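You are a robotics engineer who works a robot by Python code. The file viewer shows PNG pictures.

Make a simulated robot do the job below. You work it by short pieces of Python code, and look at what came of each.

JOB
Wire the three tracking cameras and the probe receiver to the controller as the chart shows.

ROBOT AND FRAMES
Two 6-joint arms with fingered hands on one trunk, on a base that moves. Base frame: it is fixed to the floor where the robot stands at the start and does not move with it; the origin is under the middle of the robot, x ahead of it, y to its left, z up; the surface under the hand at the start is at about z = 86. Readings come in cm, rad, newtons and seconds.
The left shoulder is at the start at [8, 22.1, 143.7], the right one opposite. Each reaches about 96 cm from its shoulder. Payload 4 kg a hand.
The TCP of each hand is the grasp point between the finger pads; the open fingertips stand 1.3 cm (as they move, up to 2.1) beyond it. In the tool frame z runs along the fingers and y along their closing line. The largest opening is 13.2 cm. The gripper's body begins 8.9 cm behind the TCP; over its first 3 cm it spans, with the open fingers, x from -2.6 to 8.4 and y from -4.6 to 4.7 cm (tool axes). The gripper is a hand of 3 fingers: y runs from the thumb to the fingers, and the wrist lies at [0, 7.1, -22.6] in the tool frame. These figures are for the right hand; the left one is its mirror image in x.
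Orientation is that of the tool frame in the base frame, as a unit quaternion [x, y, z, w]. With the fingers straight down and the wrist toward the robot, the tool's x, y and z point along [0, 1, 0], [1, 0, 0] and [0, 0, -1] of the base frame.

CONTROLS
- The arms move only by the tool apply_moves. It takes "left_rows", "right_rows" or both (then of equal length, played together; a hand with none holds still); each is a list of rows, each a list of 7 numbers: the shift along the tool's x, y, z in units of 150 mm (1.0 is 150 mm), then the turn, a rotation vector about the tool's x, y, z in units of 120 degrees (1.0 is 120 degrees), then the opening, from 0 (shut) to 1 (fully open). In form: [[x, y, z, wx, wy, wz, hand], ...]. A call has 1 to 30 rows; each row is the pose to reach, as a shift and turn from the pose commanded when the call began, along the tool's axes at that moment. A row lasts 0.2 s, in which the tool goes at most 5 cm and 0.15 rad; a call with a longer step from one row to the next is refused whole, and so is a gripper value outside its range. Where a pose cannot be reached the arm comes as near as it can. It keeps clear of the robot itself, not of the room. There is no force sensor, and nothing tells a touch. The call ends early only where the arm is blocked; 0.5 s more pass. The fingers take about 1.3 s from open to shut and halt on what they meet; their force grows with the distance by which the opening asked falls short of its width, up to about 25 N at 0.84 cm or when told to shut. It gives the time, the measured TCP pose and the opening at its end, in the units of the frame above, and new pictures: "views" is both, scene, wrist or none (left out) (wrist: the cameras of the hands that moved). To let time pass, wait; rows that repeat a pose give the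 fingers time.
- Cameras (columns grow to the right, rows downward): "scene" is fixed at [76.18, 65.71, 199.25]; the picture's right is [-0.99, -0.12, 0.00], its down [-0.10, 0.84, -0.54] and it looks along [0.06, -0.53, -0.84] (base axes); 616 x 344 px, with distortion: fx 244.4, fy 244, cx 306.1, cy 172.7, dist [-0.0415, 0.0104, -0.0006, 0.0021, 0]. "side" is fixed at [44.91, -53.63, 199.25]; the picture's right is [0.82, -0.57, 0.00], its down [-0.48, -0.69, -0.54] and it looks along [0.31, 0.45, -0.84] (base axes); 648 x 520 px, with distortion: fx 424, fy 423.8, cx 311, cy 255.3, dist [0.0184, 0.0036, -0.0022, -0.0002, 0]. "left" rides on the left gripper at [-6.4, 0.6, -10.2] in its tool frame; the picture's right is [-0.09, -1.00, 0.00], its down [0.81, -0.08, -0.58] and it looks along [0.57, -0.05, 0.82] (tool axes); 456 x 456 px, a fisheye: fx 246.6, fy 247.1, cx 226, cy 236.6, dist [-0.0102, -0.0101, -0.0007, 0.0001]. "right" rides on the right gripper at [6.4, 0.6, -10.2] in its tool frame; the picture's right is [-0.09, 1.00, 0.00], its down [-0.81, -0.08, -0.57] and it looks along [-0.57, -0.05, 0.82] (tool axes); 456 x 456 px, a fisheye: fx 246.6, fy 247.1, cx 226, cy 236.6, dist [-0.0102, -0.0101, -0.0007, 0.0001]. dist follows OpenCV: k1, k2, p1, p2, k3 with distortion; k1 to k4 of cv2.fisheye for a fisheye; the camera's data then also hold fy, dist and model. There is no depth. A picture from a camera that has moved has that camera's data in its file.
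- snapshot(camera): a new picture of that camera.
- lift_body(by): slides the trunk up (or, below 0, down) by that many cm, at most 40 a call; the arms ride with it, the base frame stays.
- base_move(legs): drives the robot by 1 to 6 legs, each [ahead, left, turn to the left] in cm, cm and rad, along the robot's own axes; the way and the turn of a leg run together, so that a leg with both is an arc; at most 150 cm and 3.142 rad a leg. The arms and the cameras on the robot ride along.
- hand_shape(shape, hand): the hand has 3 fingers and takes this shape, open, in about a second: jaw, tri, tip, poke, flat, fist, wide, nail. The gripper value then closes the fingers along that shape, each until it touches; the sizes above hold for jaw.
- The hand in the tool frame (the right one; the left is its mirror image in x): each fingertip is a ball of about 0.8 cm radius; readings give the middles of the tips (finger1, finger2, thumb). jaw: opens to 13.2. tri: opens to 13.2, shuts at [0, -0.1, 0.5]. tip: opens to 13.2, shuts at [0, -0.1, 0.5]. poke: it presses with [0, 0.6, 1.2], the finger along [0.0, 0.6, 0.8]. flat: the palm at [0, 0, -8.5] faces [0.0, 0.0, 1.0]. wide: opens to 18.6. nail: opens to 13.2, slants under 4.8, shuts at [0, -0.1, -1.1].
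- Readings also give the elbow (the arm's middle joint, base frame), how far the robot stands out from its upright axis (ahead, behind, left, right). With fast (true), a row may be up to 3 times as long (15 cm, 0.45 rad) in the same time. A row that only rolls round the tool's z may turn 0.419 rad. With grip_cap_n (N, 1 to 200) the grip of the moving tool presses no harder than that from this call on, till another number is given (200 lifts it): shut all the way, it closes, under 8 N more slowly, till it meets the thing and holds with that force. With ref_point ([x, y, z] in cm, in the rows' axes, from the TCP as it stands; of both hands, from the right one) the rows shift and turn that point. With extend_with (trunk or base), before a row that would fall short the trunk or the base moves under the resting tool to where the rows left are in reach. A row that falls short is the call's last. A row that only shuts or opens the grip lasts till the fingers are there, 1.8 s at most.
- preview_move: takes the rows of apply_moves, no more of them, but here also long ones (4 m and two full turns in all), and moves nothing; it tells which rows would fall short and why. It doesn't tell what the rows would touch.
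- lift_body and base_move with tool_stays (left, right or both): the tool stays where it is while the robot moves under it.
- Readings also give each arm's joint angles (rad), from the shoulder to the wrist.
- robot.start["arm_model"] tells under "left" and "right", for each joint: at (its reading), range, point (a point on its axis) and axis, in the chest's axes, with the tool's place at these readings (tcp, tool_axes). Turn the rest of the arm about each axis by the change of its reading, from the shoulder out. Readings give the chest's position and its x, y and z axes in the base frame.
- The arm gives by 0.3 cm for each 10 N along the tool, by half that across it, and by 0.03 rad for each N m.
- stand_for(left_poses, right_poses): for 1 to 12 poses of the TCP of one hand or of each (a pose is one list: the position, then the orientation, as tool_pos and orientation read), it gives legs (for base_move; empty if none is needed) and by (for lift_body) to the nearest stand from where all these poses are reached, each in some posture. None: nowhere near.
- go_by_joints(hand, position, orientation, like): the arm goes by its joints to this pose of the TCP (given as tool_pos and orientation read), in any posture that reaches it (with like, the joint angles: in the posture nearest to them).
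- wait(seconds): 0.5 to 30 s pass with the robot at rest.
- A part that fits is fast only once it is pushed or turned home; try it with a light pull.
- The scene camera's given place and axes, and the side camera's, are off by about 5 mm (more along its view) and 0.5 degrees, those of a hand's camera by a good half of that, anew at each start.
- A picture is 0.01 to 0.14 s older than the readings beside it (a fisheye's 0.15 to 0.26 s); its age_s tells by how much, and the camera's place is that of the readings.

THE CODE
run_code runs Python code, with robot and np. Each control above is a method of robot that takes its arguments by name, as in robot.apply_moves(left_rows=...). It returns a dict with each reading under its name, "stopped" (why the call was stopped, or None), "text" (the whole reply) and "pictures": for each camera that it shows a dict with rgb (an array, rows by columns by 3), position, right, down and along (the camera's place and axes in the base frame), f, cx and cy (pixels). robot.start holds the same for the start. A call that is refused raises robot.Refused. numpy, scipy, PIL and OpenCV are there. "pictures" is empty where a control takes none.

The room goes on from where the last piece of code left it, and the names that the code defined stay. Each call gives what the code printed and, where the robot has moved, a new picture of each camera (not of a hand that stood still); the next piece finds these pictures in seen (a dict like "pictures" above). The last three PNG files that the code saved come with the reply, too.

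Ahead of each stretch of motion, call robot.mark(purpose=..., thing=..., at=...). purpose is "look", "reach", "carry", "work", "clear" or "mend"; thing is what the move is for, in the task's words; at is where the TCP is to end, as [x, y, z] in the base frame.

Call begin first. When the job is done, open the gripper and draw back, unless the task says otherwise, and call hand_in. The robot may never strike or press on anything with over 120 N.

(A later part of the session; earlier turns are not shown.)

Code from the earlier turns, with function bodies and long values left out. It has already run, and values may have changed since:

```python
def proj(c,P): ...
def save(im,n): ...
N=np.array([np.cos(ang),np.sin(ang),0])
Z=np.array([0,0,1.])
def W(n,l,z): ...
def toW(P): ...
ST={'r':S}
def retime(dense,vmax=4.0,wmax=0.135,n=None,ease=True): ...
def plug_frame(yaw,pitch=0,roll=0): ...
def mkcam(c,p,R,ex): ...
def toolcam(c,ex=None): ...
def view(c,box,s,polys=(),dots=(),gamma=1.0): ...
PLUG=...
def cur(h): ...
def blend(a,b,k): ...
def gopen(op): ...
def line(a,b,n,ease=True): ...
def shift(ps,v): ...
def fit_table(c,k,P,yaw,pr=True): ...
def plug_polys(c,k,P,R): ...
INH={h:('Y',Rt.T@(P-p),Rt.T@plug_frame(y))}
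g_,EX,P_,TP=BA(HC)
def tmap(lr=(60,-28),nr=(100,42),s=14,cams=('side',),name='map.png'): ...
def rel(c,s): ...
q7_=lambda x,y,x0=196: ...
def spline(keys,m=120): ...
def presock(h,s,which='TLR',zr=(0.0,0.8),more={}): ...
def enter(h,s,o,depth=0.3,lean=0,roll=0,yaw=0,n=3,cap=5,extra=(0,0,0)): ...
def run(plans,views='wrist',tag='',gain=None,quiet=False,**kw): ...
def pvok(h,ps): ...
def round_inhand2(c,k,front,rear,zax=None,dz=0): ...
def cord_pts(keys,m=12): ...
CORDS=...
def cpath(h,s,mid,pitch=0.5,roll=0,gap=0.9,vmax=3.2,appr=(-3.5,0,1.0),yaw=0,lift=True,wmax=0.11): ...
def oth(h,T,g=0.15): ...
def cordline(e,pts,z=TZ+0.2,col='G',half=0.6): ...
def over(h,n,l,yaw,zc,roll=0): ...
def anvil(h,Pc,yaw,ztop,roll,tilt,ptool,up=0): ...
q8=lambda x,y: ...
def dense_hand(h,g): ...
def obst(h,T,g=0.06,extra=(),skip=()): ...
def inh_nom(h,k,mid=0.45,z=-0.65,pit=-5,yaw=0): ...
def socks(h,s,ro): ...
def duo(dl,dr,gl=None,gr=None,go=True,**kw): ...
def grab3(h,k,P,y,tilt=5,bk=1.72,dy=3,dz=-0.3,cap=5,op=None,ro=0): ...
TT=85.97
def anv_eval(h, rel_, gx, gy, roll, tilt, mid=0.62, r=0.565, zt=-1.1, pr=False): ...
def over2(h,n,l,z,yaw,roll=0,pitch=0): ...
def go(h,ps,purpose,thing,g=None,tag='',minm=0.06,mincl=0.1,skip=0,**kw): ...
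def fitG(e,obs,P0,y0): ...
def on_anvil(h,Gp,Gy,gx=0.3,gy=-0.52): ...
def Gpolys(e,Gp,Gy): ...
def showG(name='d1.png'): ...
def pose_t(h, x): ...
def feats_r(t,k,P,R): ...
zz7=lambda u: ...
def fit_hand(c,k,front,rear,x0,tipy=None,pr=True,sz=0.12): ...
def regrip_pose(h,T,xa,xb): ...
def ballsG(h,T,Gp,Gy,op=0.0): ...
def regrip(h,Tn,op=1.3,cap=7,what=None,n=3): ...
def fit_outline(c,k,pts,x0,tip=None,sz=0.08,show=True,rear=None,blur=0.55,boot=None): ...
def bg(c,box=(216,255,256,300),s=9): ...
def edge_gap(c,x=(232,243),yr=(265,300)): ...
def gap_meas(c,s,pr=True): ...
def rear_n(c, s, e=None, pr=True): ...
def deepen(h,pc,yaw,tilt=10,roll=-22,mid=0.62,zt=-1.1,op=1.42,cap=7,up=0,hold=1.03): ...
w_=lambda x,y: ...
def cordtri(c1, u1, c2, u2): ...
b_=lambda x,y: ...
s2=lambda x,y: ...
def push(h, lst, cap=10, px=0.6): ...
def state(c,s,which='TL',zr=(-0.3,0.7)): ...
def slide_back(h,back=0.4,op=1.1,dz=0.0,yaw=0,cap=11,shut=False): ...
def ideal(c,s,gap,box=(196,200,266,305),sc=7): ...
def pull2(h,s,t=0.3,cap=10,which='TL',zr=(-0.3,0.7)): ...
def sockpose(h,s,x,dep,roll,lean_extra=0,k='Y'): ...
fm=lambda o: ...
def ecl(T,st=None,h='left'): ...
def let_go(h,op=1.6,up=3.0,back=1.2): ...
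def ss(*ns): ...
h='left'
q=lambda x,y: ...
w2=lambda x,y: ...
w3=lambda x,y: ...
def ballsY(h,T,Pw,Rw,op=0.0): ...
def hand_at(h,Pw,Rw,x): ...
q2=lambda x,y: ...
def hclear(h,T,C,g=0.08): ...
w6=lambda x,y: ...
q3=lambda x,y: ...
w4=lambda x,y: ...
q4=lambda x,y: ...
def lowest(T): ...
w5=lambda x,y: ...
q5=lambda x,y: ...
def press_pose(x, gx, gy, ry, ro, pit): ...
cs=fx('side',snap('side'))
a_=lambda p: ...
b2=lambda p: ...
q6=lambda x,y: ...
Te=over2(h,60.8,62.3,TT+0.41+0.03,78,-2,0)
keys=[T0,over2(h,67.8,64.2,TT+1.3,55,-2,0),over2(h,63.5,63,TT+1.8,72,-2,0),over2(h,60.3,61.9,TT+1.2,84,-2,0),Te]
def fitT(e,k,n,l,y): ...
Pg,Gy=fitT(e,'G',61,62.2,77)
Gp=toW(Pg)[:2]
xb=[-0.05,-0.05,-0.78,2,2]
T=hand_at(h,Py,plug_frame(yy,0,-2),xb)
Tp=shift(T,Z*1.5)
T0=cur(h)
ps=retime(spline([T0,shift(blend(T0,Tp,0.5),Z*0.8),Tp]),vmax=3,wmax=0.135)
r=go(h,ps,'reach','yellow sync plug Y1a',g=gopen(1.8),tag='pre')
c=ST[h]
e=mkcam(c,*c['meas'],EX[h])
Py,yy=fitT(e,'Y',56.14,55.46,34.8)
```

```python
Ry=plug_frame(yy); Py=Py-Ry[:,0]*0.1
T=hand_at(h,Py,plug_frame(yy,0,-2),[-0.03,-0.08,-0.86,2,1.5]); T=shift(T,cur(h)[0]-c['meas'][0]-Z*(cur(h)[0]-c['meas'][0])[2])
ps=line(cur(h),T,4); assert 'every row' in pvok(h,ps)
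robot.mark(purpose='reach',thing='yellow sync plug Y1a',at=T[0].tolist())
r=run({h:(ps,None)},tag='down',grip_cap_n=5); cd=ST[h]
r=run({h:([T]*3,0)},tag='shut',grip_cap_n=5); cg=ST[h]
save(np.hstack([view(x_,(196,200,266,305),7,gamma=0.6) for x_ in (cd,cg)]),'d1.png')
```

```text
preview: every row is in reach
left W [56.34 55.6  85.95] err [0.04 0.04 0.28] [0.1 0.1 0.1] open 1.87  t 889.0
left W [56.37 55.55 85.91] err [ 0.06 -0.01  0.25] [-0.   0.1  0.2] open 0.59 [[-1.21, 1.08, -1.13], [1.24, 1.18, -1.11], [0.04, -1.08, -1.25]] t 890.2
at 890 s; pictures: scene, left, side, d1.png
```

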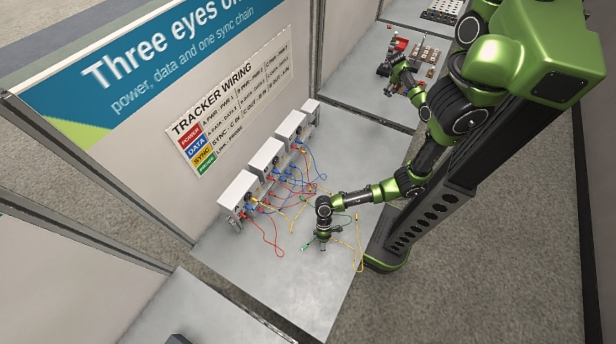

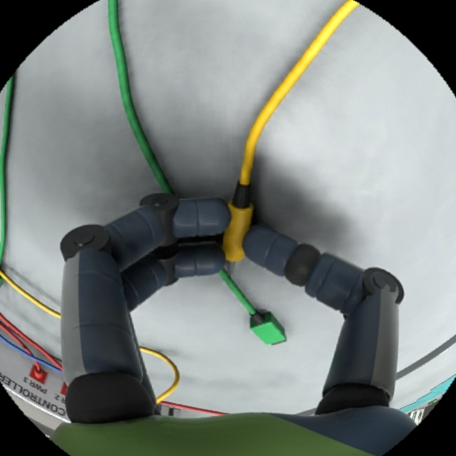

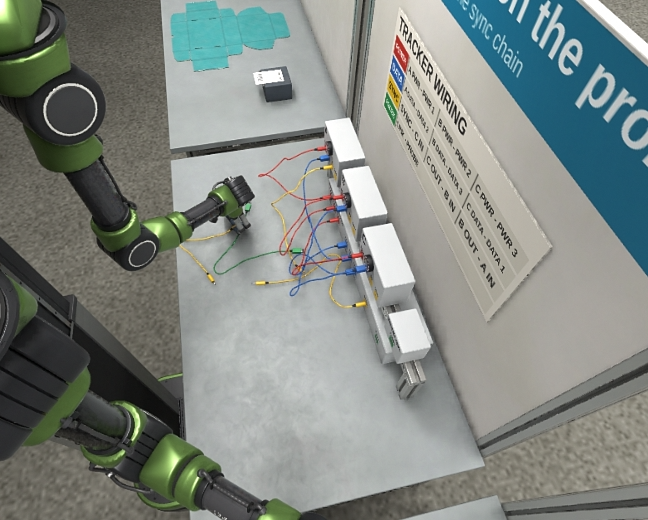

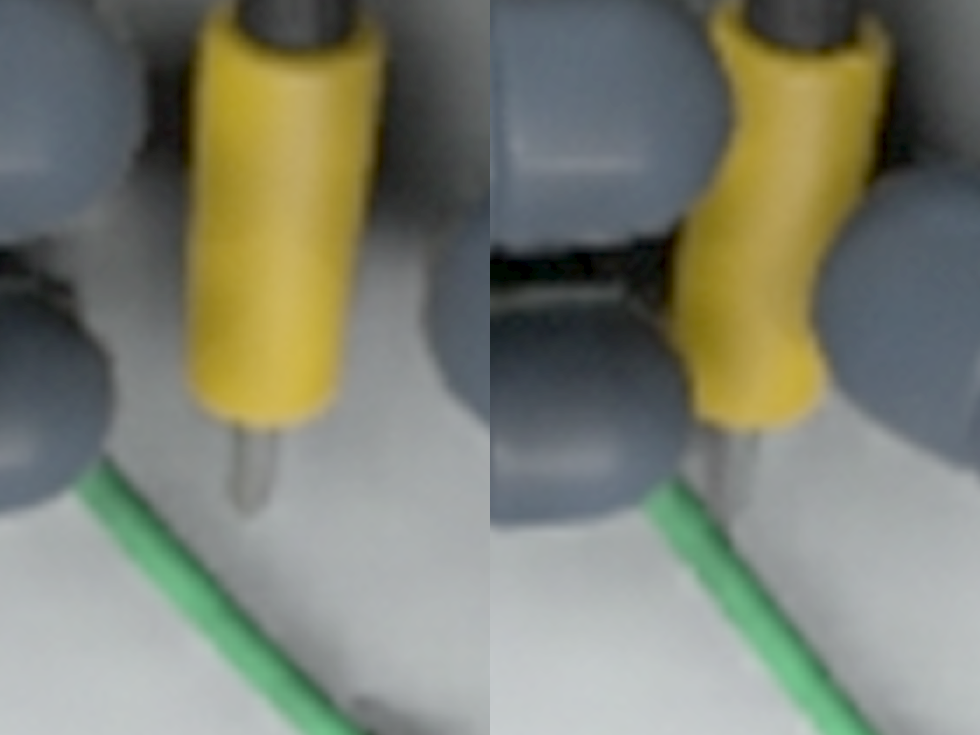

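```python
c=cg; e=mkcam(c,*c['meas'],EX[h])
INH[h]=round_inhand2(cg,'Y',q7_(752,430),q7_(803,55),dz=-0.17)
Pg,Gy=fitT(e,'G',*Gp,Gy); Gp=toW(Pg)[:2]
yy=47; dd=np.array([np.cos(np.radians(yy)),np.sin(np.radians(yy))])
def lay(D,z,pit=0,y=None): return over2(h,*(Gp+D*dd),TT+z,y or yy,-2,pit)
T0=cur(h); lift=[shift(T0,Z*d) for d in (0.35,0.8,1.4)]
Tov=lay(7.3,1.9,-2); Te=lay(4.4,1.35,-4)
ps=lift+retime(spline([lift[-1],shift(lay(-3,2.1,0,42),W(0.8,-0.8,0)),lay(2,2.15),Tov]),vmax=1.9,wmax=0.08)+retime(spline([Tov,Te]),vmax=1.5,wmax=0.08)
print(len(ps),[hclear(h,p,CORDS['R1']) for p in ps[8:]],[hclear(h,p,CORDS['Y2']) for p in ps[8:]],[min(v[0] for v in ballsG(h,p,Gp,Gy).values()) for p in ps],sep='\n')
```

```text
len 2.88 mid [-0.13 -0.09 -0.62] front [ 1.27 -0.1  -0.58] dir [ 1.    -0.003  0.026]
plug moved by [0.4  0.52] yaw 69.2 rms 0.243 822
G [61.42 62.79 86.38] 69.2
19
[8.4, 6.6, 4.8, 3.1, 1.9, 1.5, 1.6, 2.0, 2.7, 3.2, 3.4]
[3.0, 2.9, 3.0, 3.1, 3.6, 3.8, 3.7, 3.3, 2.8, 2.6, 2.6]
[4.91, 4.99, 5.14, 4.65, 3.58, 2.32, 1.49, 1.06, 1.08, 1.23, 1.53, 2.73, 3.83, 4.33, 4.04, 3.39, 2.49, 1.88, 1.64]
at 890 s; pictures: none, as the robot has not moved
```

```python
r=go(h,ps,'carry','yellow sync plug Y1a over the rest',tag='lay',skip=3,grip_cap_n=5)
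c=ST[h]; e=mkcam(c,*c['meas'],EX[h])
save(view(c,(176,100,296,300),5,gamma=0.6,polys=Gpolys(e,Gp,Gy)+plug_polys(toolcam(c),*INH[h])),'d1.png')
```

```text
left {'n': 16, 'marg': np.float64(0.57), 'at': 5, 'jstep': np.float64(0.1), 'clear': (0.8, 8, 12), 'cat': 15, 'other': np.float64(29.1), 'qend': [0.76, 0.31, 0.97, -0.64, -1.41, -1.38]}
preview: every row is in reach
left W [64.64 66.18 86.65] err [ 0.06  0.2  -0.06] [-0.1 -0.1  0.1] open 0.47 [[-1.21, 1.08, -1.13], [1.24, 1.18, -1.11], [0.04, -1.08, -1.25]] t 894.5
at 894 s; pictures: scene, left, side, d1.png
```

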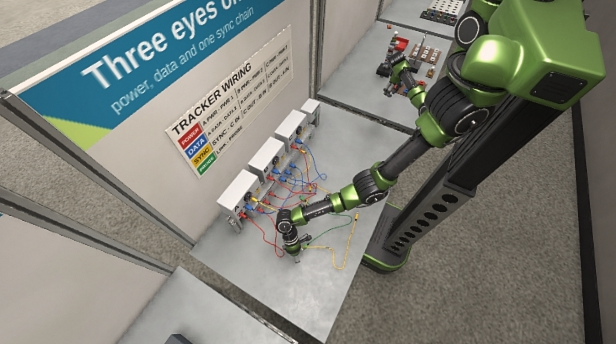

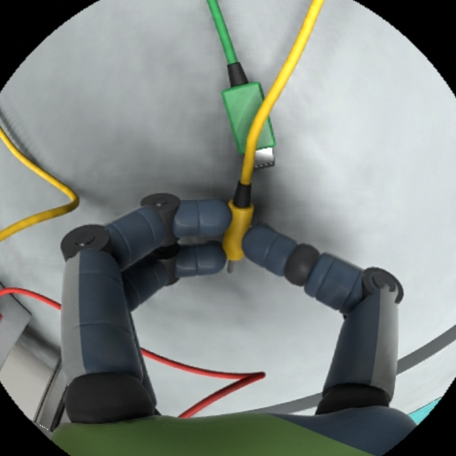

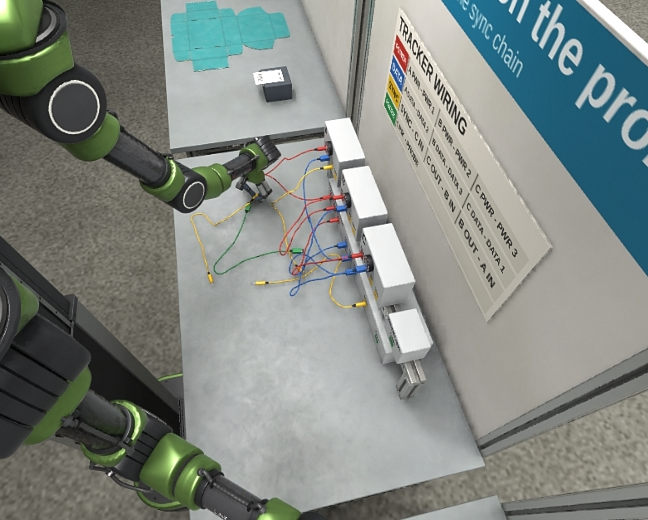

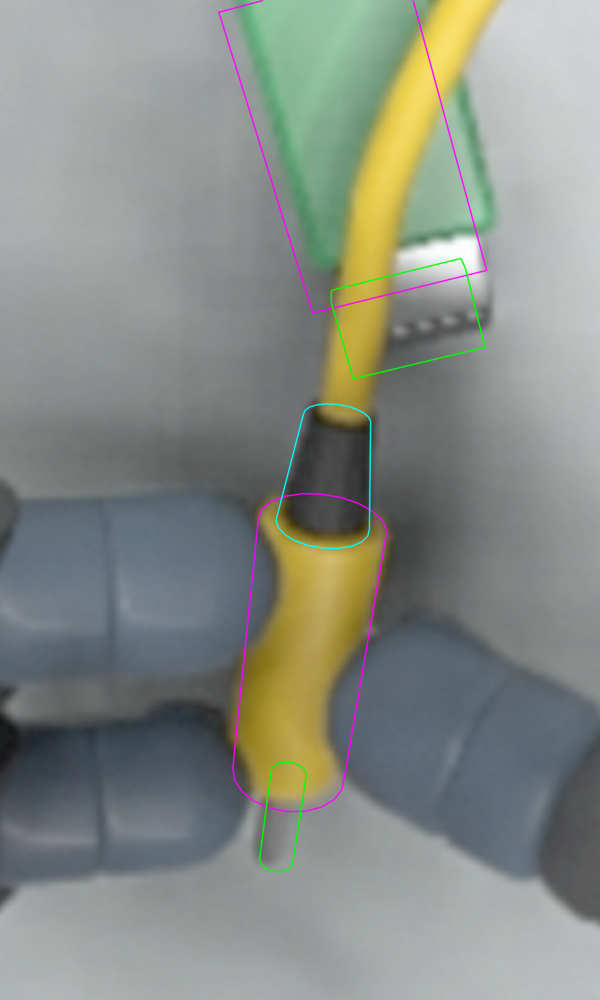

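```python
Pg,Gy=fitT(e,'G',61.2,62.4,70); Gp=toW(Pg)[:2]
lf=np.array([-dd[1],dd[0]]); off=toW(cur(h)[0]-c['meas'][0])[:2]*0.7
pc2=Gp+4.15*dd+0.3*lf; pit=-7
Ts=over2(h,*(pc2+off),TT+0.55+1.4*np.sin(np.radians(7))+0.02,yy,-2,pit); print(lowest(Ts),ballsG(h,Ts,Gp,Gy))
Pw=W(*pc2,TT+0.72); Rw=plug_frame(yy,pit,-2); xb=[0.82,-0.05,-1.0,5,9]; Tn=hand_at(h,Pw,Rw,xb); print(lowest(Tn),ballsG(h,Tn,Gp,Gy,0.3))
ps=line(cur(h),Ts,3)
r=go(h,ps,'carry','set the yellow sync plug down with its tail raised',tag='set',mincl=-0.6,grip_cap_n=5,gain=0)
c1=ST[h]
robot.mark(purpose='reach',thing='rear grip on the yellow sync plug',at=Tn[0].tolist())
Tn=shift(Tn,W(*off,0))
r=run({h:([Ts,Ts]+line(Ts,Tn,3),gopen(1.7))},tag='loose',grip_cap_n=5,gain=0); c=ST[h]; e=mkcam(c,*c['meas'],EX[h])
save(np.hstack([view(c1,(186,130,276,305),5,gamma=0.6),view(c,(186,130,276,305),5,gamma=0.6),view(c,(186,130,276,305),5,gamma=0.6,polys=Gpolys(e,Gp,Gy)+plug_polys(e,'Y',Pw,Rw))]),'d1.png')
```

```text
plug moved by [-0.08 -0.02] yaw 68.0 rms 0.375 1621
G [61.12 62.38 86.38] 68.0
{'f1': 0.33, 'f2': 0.57, 'th': 0.36, 'body': 8.08} {'th': (2.37, 0.45), 'ff': (3.24, 0.38), 'rf': (1.06, 0.61)}
{'f1': 0.03, 'f2': -0.07, 'th': -0.02, 'body': 7.8} {'th': (1.72, 0.07), 'ff': (2.27, 0.08), 'rf': (0.23, -0.01)}
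left {'n': 3, 'marg': np.float64(0.58), 'at': 2, 'jstep': np.float64(0.02), 'clear': (0.2, 8, 0), 'cat': 2, 'other': np.float64(39.6), 'qend': [0.76, 0.33, 0.92, -0.63, -1.43, -1.4]}
preview: every row is in reach
left W [63.8  65.59 86.09] err [-0.06  0.08 -0.  ] [ 0.  -0.1  0.1] open 0.46 [[-1.21, 1.08, -1.13], [1.24, 1.18, -1.11], [0.04, -1.08, -1.25]] t 895.3
left W [63.22 65.01 85.85] err [0.03 0.05 0.19] [-0.2  0.1  0.1] open 1.74  t 897.5
at 898 s; pictures: scene, left, side, d1.png
```

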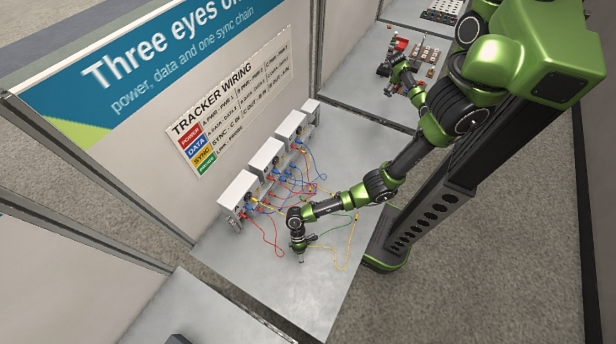

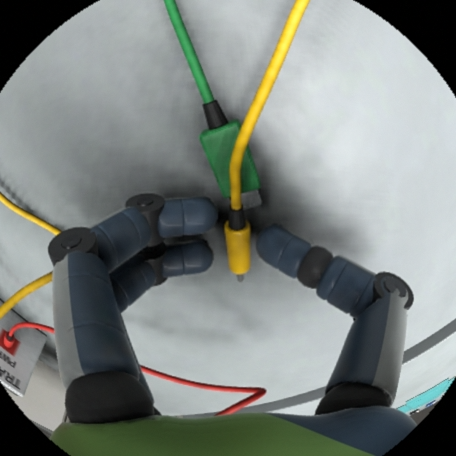

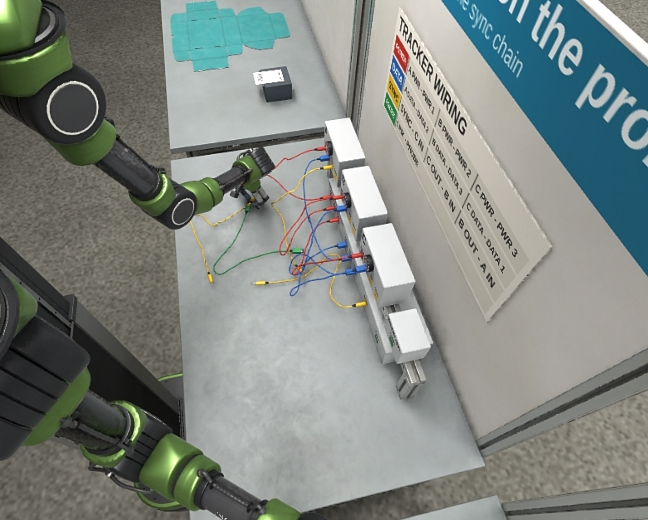

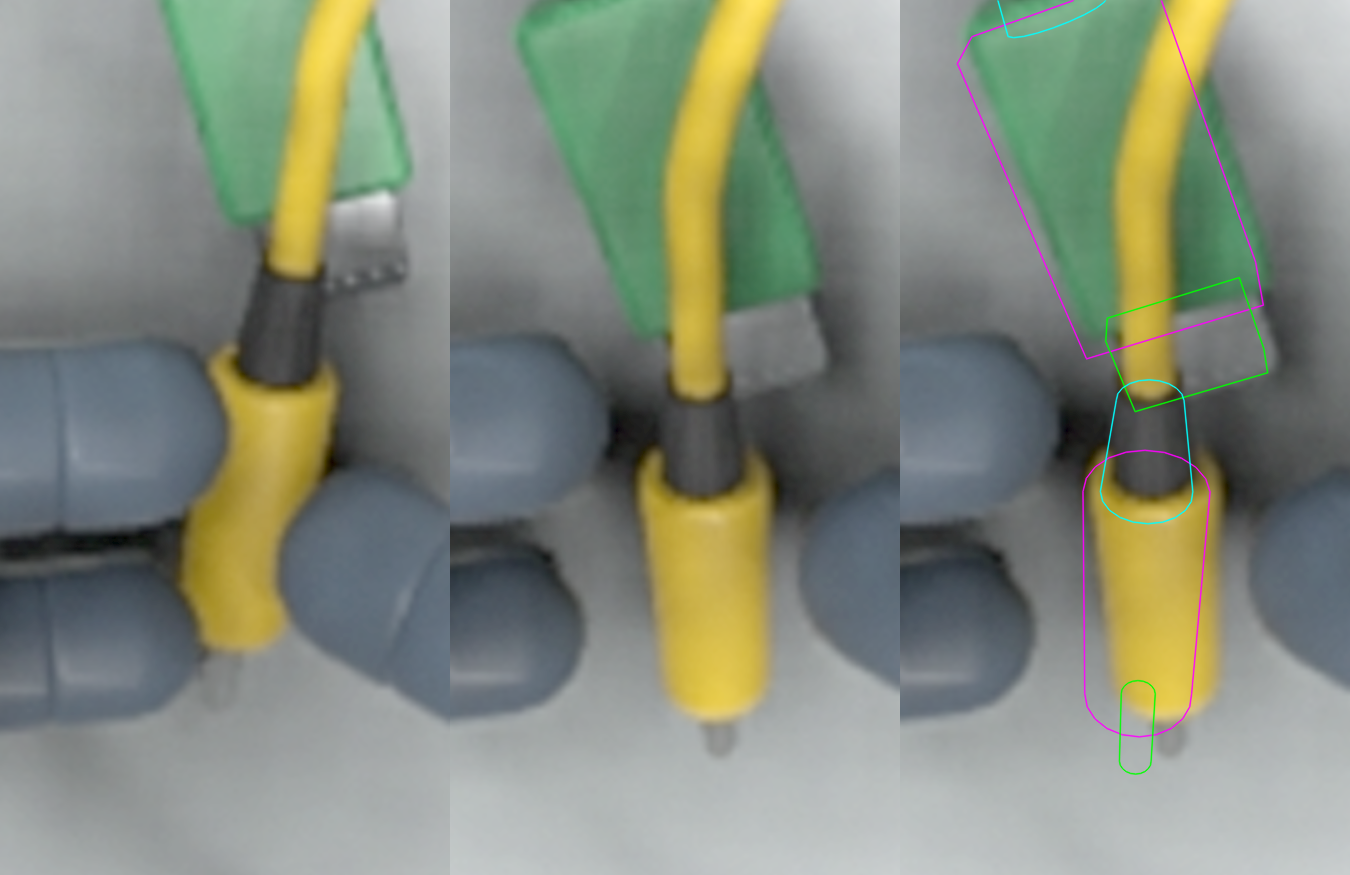

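```python
Tn2=shift(Tn,-Tn[1][:,1]*0.08+Z*0.03)
r=run({h:([Tn2]*3,0)},tag='shut',grip_cap_n=6,gain=0); c1=ST[h]
robot.mark(purpose='carry',thing='yellow sync plug to B IN',at=(Tn2[0]+Z*1.8).tolist())
r=run({h:([shift(Tn2,Z*0.45),shift(Tn2,Z*1.0),shift(Tn2,Z*1.8)],0)},tag='lift',grip_cap_n=6,gain=0); c=ST[h]
save(np.hstack([view(x_,(196,200,266,305),7,gamma=0.6) for x_ in (c1,c)]),'d1.png')
```

```text
left W [63.18 65.01 85.84] err [ 0.04 -0.01  0.15] [-0.1  0.1  0.1] open 0.77 [[-1.16, 1.07, -1.09], [1.17, 1.1, -1.16], [0.02, -1.23, -1.32]] t 898.7
left W [63.14 65.   87.33] err [ 0.01 -0.02 -0.16] [-0.2  0.1  0.1] open 0.71 [[-1.16, 1.07, -1.09], [1.17, 1.1, -1.16], [0.02, -1.23, -1.32]] t 899.8
at 900 s; pictures: scene, left, side, d1.png
```

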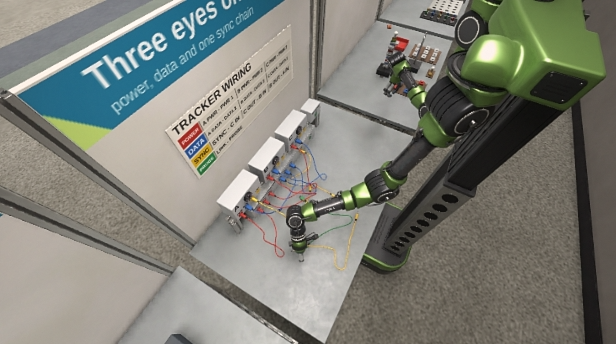

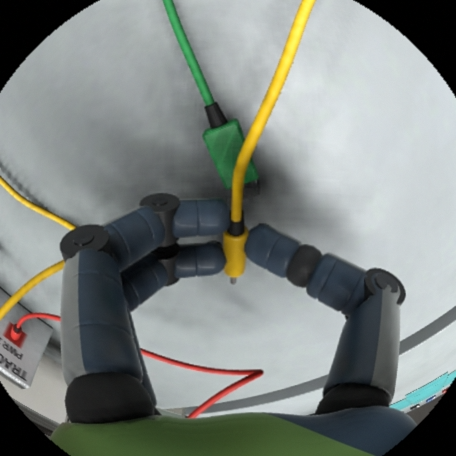

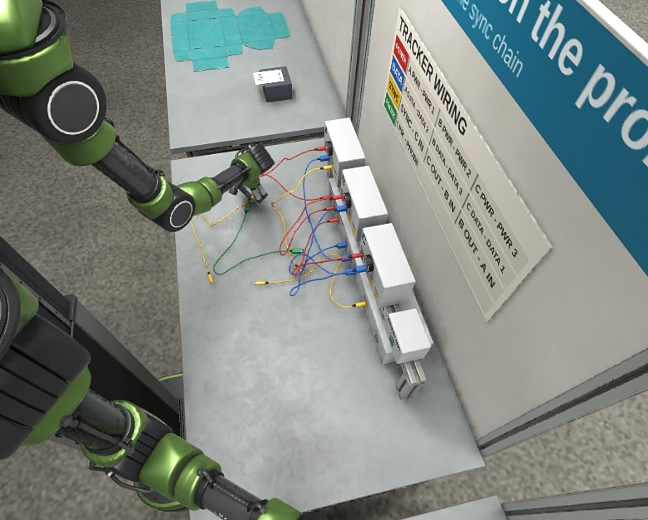

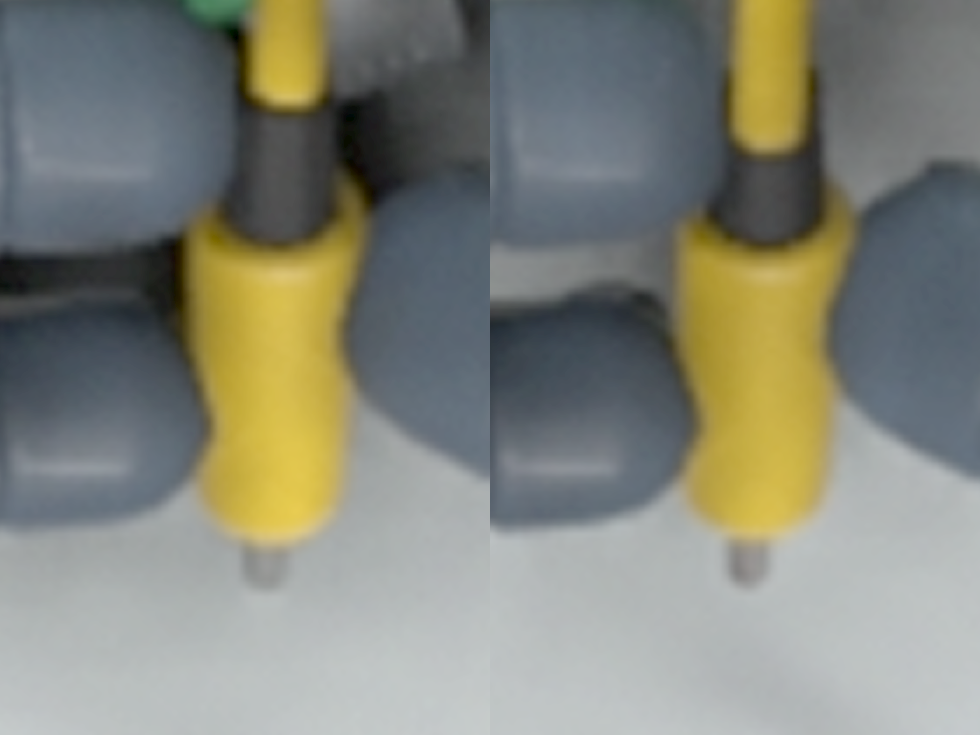

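```python
x=fit_outline(c,'Y',[(675,240),(679,320),(686,480),(752,538),(712,527),(798,526),(856,215),(834,400),(830,480)],[0.85,-0.1,-0.85,5,10],tip=(749,588),rear=(765,247),sz=0.05,blur=0.35)
xh=x; INH[h]=('Y',*pose_t(h,x)); s='BIN'
for roll in(0,3,6):
    for le in(0,3): T=sockpose(h,s,x,1.2,roll,le); print(roll,le,obst(h,T),ecl(T))
CORDS['R3']=cord_pts([(85.5,46.7,16.8),(81,46.3,14.5),(76,43,11),(71.5,38.5,7.5),(69.3,36.8,5.5),(71,39,3.5),(76,47,2.5),(81,52,3),(85.5,53.4,3.7)])
save(view(cs,(230,170,380,310),7,polys=[(proj(cs,C),(255,255,255)) for C in CORDS.values()]),'a.png')
```

```text
in hand: mid 0.88 y -0.10 z -0.77 yaw 5.0 tilt 9.7 res [-0.   0.4  1.1  0.2  0.2  0.5  0.   0.8  0.3  0.3 -0.7  0.1 -0.4  0.6
 -0. ]
0 0 {'tip': 0.45, 'face': 0.69, 'lens': 0.58, 'BDATA': 0.34} (0.49, [21.0, 22.0])
0 3 {'tip': 0.44, 'face': 0.72, 'lens': 0.91, 'BDATA': 0.3} (0.53, [19.0, 22.0])
3 0 {'tip': 0.45, 'face': 0.69, 'lens': 0.57, 'BDATA': 0.5} (0.49, [21.0, 22.0])
3 3 {'tip': 0.44, 'face': 0.72, 'lens': 0.81, 'BDATA': 0.47} (0.53, [19.0, 22.0])
6 0 {'tip': 0.45, 'face': 0.69, 'lens': 0.51, 'BDATA': 0.64} (0.49, [21.0, 22.0])
6 3 {'tip': 0.44, 'face': 0.72, 'lens': 0.72, 'BDATA': 0.61} (0.53, [19.0, 22.0])
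at 900 s; pictures: d2.png, a.png
```

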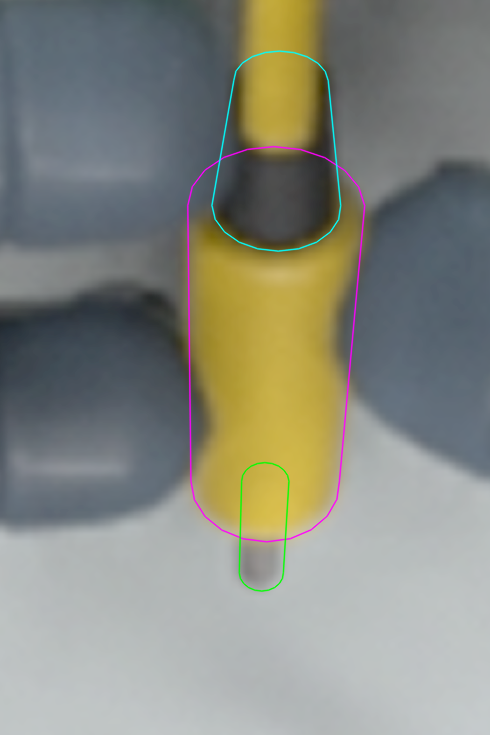

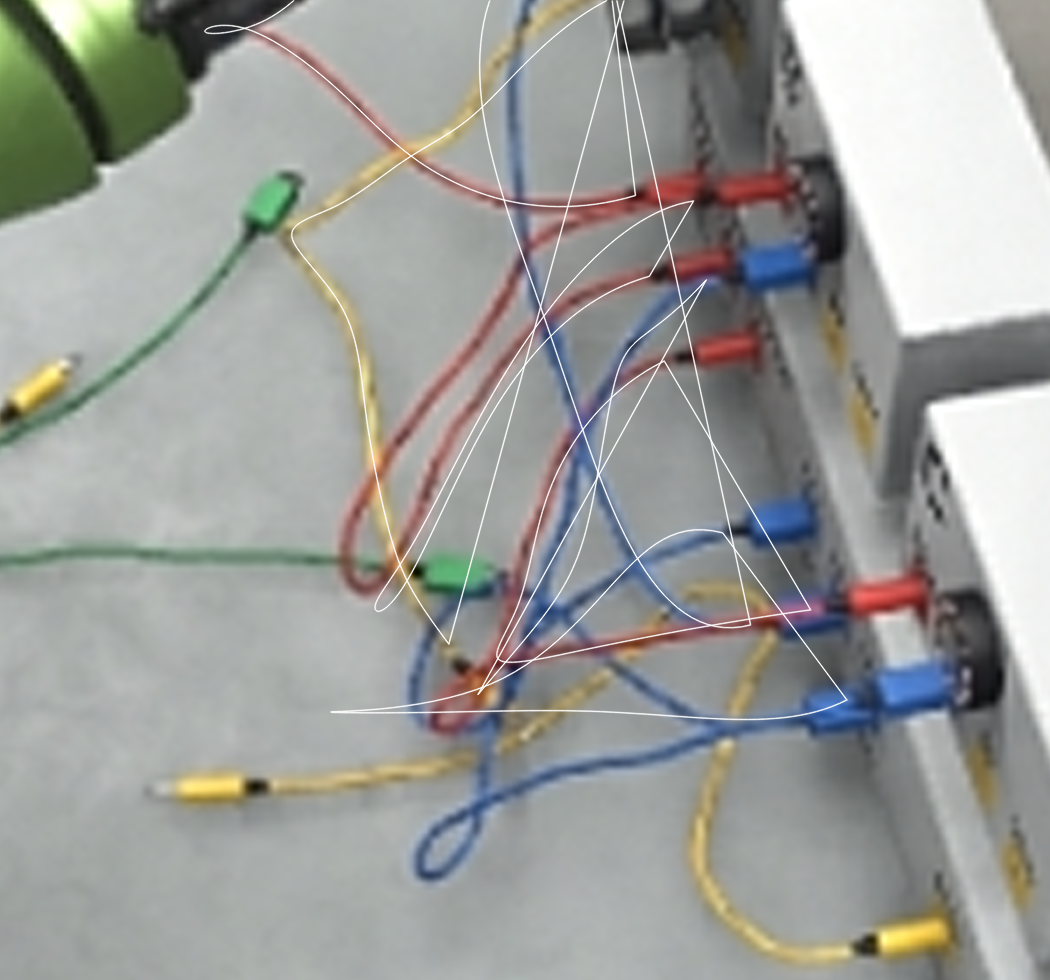

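```python
mid=[over2(h,62.8,63,91.5,42,-2,-2),over2(h,64,54,98,22,0,0),over2(h,70,44,104,5,2,1),over2(h,78.5,38.5,106,0,3,2)]
ps=cpath(h,s,mid,pitch=1.0,roll=3,gap=0.9,vmax=3.0,lift=False,wmax=0.09)
print(len(ps),{k:min(hclear(h,p,C) for p in ps) for k,C in CORDS.items()},obst(h,ps[-1]))
i=int(np.argmin([abs(toW(p[0])[1]-50) for p in ps]))
dense_=spline([cur(h)]+mid+[shift(ps[-1],W(-3.5,0,1.0)),ps[-1]]); j=int(np.argmin([abs(toW(p[0])[1]-49) for p in dense_]))
psA=retime(dense_[:j+1],3.0,0.09); psB=retime(dense_[j:],3.0,0.09); c1=ST[h]
r=go(h,psA,'carry','yellow sync plug to B IN',tag='carry',grip_cap_n=6,gain=0); c=ST[h]
save(np.hstack([view(x_,(196,200,266,305),7,gamma=0.6) for x_ in (c1,c)]),'d1.png')
```

```text
19 {'B1': 1.1, 'B2': 10.3, 'B3': 11.2, 'R2': 6.9, 'R1': 6.9, 'Y2': 3.1, 'R3': 3.4} {'tip': 2.5, 'face': 2.75, 'lens': 2.55, 'BDATA': 1.24}
left {'n': 10, 'marg': np.float64(0.57), 'at': 9, 'jstep': np.float64(0.16), 'clear': (2.2, 8, 6), 'cat': 0, 'other': np.float64(28.2), 'qend': [0.35, -0.24, 1.99, -0.68, -1.43, -1.74]}
preview: every row is in reach
left W [ 65.44  48.61 100.27] err [ 0.01 -0.25  0.14] [-0.1 -0.1 -0.3] open 0.71 [[-1.16, 1.07, -1.09], [1.17, 1.1, -1.16], [0.02, -1.23, -1.32]] t 902.4
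at 902 s; pictures: scene, left, side, d1.png
```

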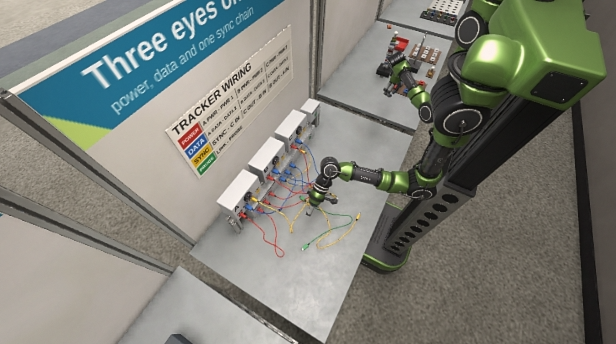

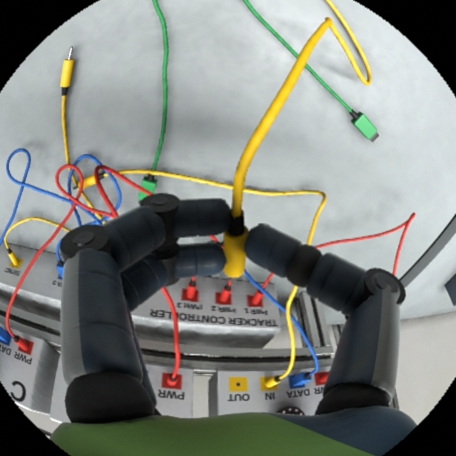

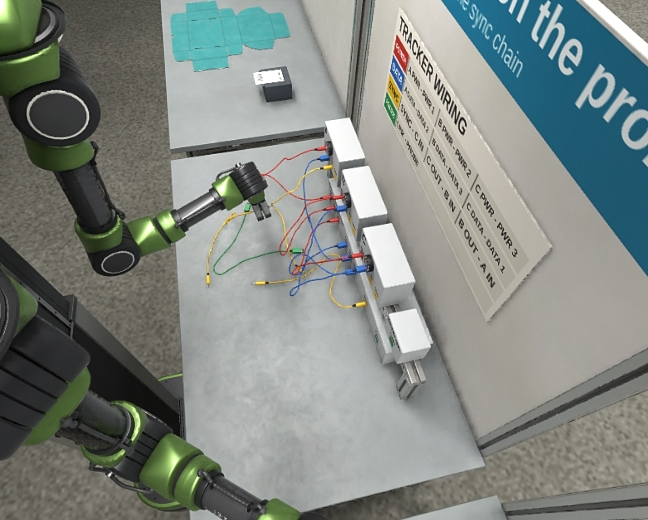

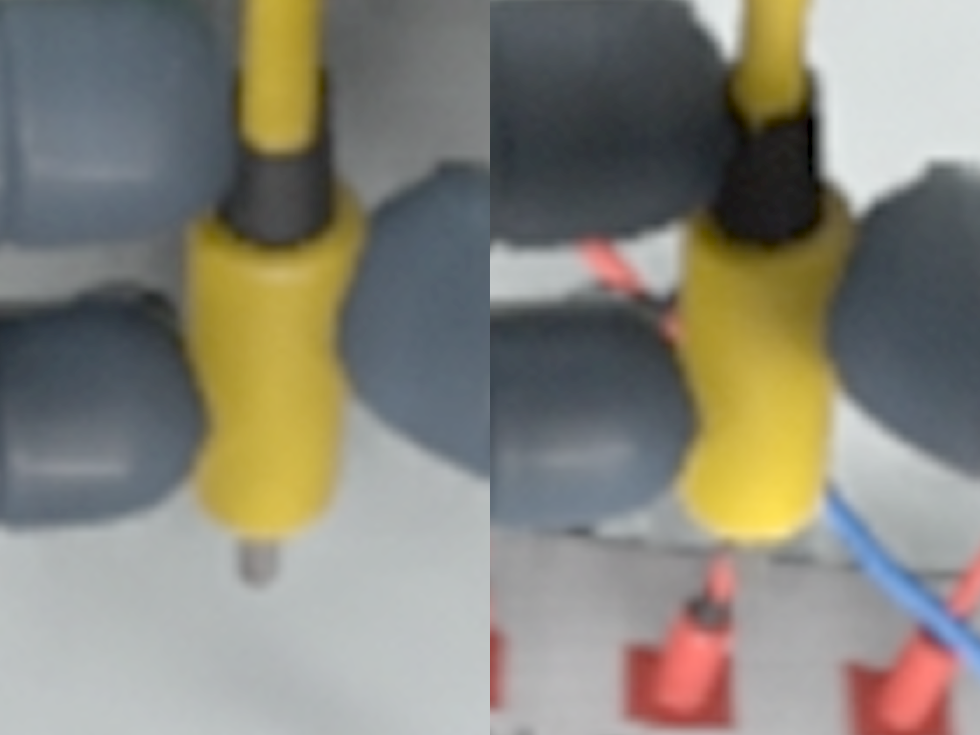

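```python
r=go(h,psB,'carry','yellow sync plug to B IN',tag='carry',grip_cap_n=6)
c=presock(h,s,which='TLR')
```

```text
left {'n': 11, 'marg': np.float64(0.41), 'at': 6, 'jstep': np.float64(0.12), 'clear': (1.9, 5, 14), 'cat': 10, 'other': np.float64(28.7), 'qend': [-0.01, 0.18, 1.56, -0.75, -1.51, -1.63]}
preview: every row is in reach
left W [ 84.87  38.18 101.85] err [-0.2  -0.16 -0.14] [ 0. -0. -0.] open 0.71 [[-1.16, 1.07, -1.09], [1.17, 1.1, -1.16], [0.02, -1.23, -1.32]] t 905.1
loc-cmd [-0.19 -0.11 -0.2 ] loc-meas [-0.09 -0.03 -0.13] res {'T': 0.0, 'L': 0.0, 'R': 0.0}
tip-socket [-1.14 -0.15 -0.18] yaw -0.0 pitch 1.0 roll 3.0 lean 10.8
at 905 s; pictures: scene, left, side, d1.png
```

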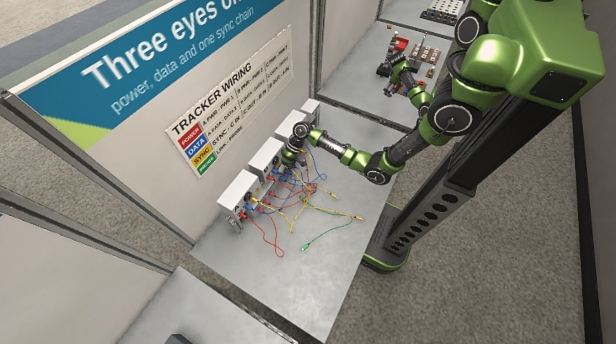

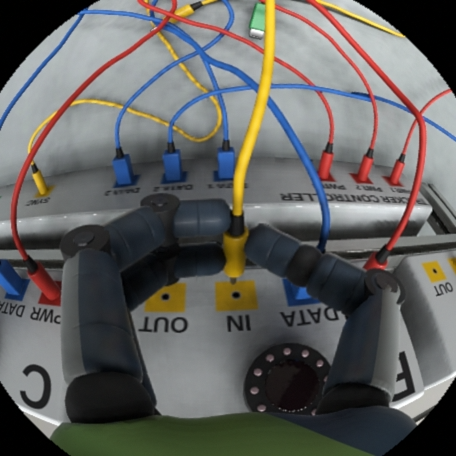

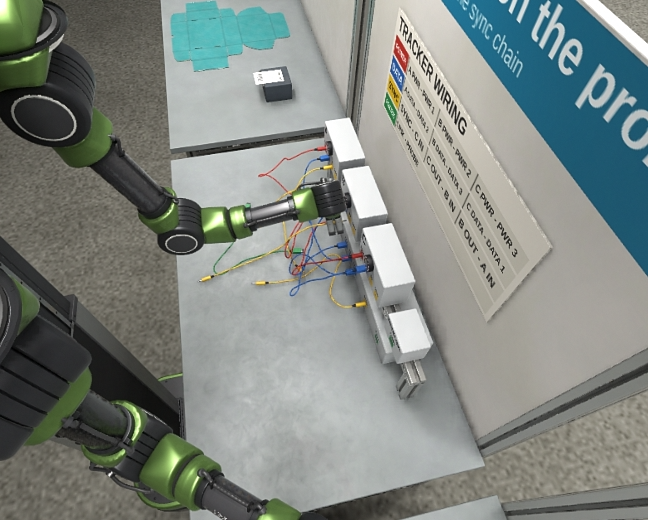

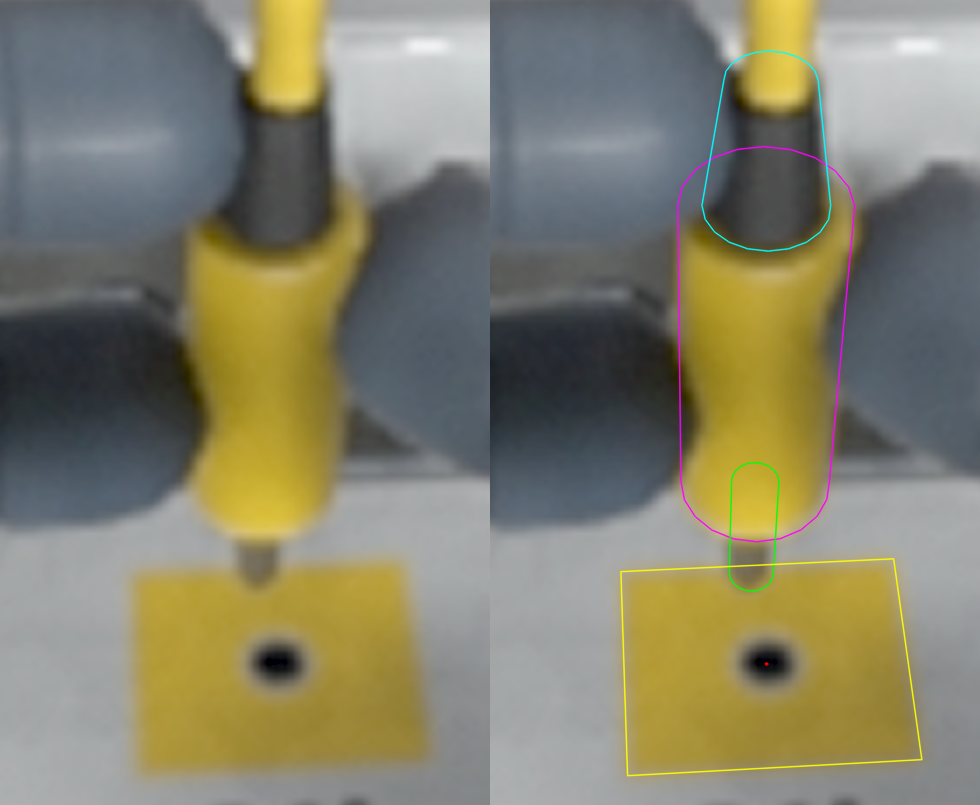

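```python
x=fit_outline(c,'Y',[(186,245),(188,320),(191,480),(260,542),(218,530),(305,530),(370,220),(345,400),(338,470)],list(xh),tip=(257,590),rear=(277,252),sz=0.05,blur=0.35)
xh=x; INH[h]=('Y',*pose_t(h,x)); o=rel(c,s)
w=toW((c['loc'][1]@INH[h][2])[:,0]); yw=np.degrees(np.arctan2(w[1],w[0])); pt=np.degrees(np.arcsin(w[2]))
c=enter(h,s,o,depth=0.25,lean=0.5-pt,yaw=-yw,cap=7)
state(c,s)
save(np.hstack([view(c,(196,200,266,305),7,gamma=0.5),ideal(c,s,0.95)]),'d2.png')
```

```text
in hand: mid 0.95 y -0.10 z -0.73 yaw 4.3 tilt 9.7 res [-0.2  0.1  0.8  0.1  0.1  0.4 -0.3  0.5  0.4  0.  -0.6  0.1 -0.3  0.3
 -0. ]
tip-socket [-1.06 -0.18 -0.21] yaw -0.8 pitch 1.1 roll 3.2 lean 10.8
clear (0.7, 5, 14, 0.48)
left W [ 86.24  38.45 102.13] err [-0.03  0.06 -0.03] [-0.3 -0.1 -0.3] open 0.68 [[-1.16, 1.07, -1.09], [1.17, 1.1, -1.16], [0.02, -1.23, -1.32]] t 906.2
loc-cmd [-0.1  -0.08 -0.13] loc-meas [-0.07 -0.14 -0.09] res {'T': 0.0, 'L': 0.0}
BIN plate edge 0.99 (1.01) body 0.04 slope 0.70 -> gap 0.67
tip-socket [0.34 0.02 0.07] yaw -0.2 pitch 0.5 roll 2.9 lean 10.2
{'tip': 1.37, 'face': 1.6, 'lens': 1.53, 'BDATA': 0.61}
pinch off axis [0.03 0.04]
at 906 s; pictures: scene, left, side, d1.png, d2.png
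```

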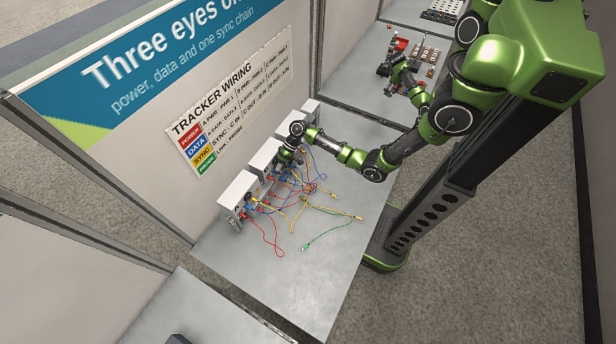

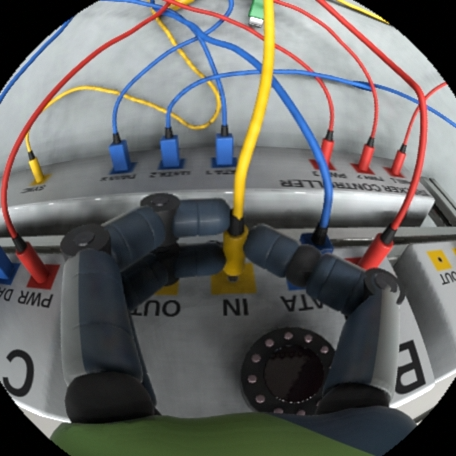

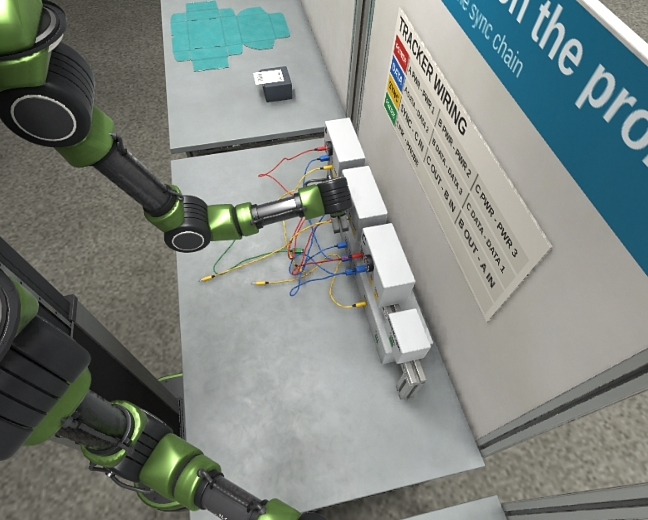

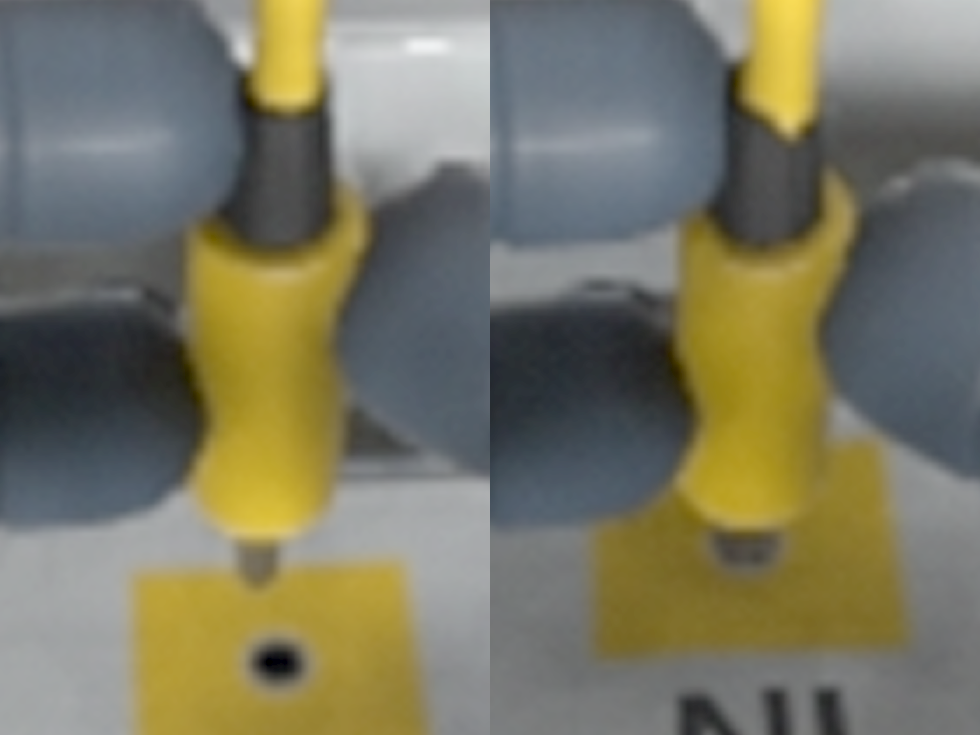

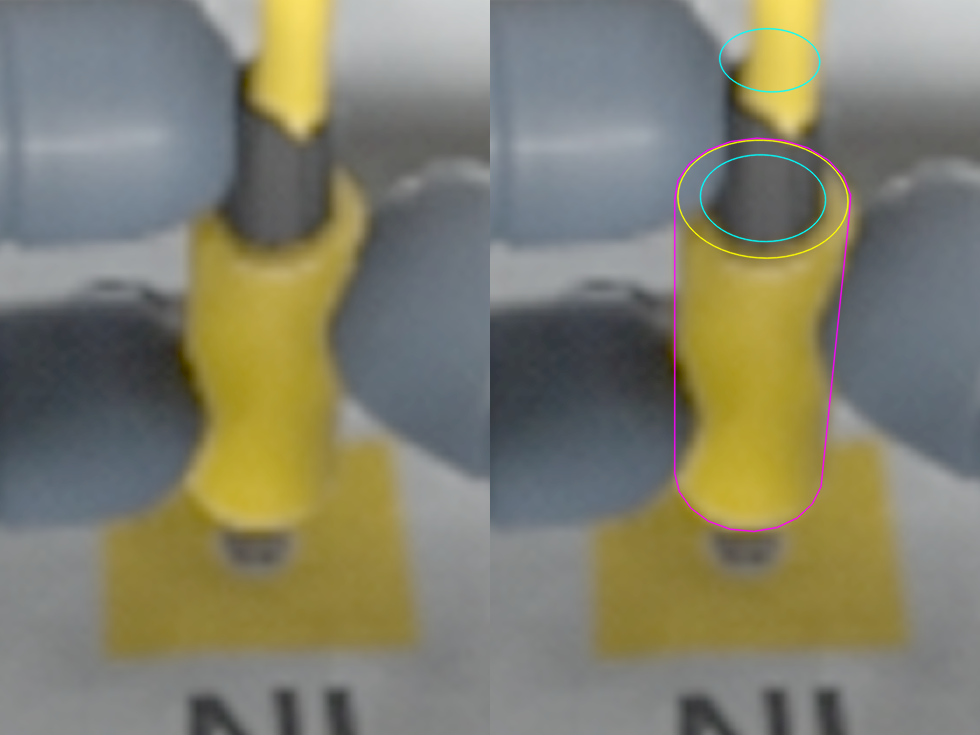

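```python
robot.mark(purpose='work',thing='push yellow sync plug home in B IN',at=(cur(h)[0]+N*0.9).tolist())
c=push(h,[((0.45,-0.06,0.0),0.3,2),((0.55,-0.02,0.08),0.7,3)],cap=10)
state(c,s)
save(np.hstack([view(c,(196,200,266,305),7,gamma=0.5),ideal(c,s,0.2)]),'d2.png')
```

```text
left W [ 86.89  38.41 102.18] err [-0.41  0.1  -0.05] [-0.1  0.5 -0.1] open 0.59 [[-1.16, 1.07, -1.09], [1.17, 1.1, -1.16], [-0.01, -1.17, -1.32]] t 907.4
loc-cmd [-0.51 -0.03 -0.17] loc-meas [-0.1  -0.13 -0.12] res {'T': 0.0, 'L': 0.0}
BIN plate edge 1.02 (1.01) body 0.22 slope 0.73 -> gap 0.44
tip-socket [ 0.94 -0.    0.13] yaw -0.2 pitch 1.0 roll 3.0 lean 10.7
{'tip': 0.77, 'face': 1.01, 'lens': 1.03, 'BDATA': 0.56}
pinch off axis [0.01 0.08]
at 907 s; pictures: scene, left, side, d1.png, d2.png
```

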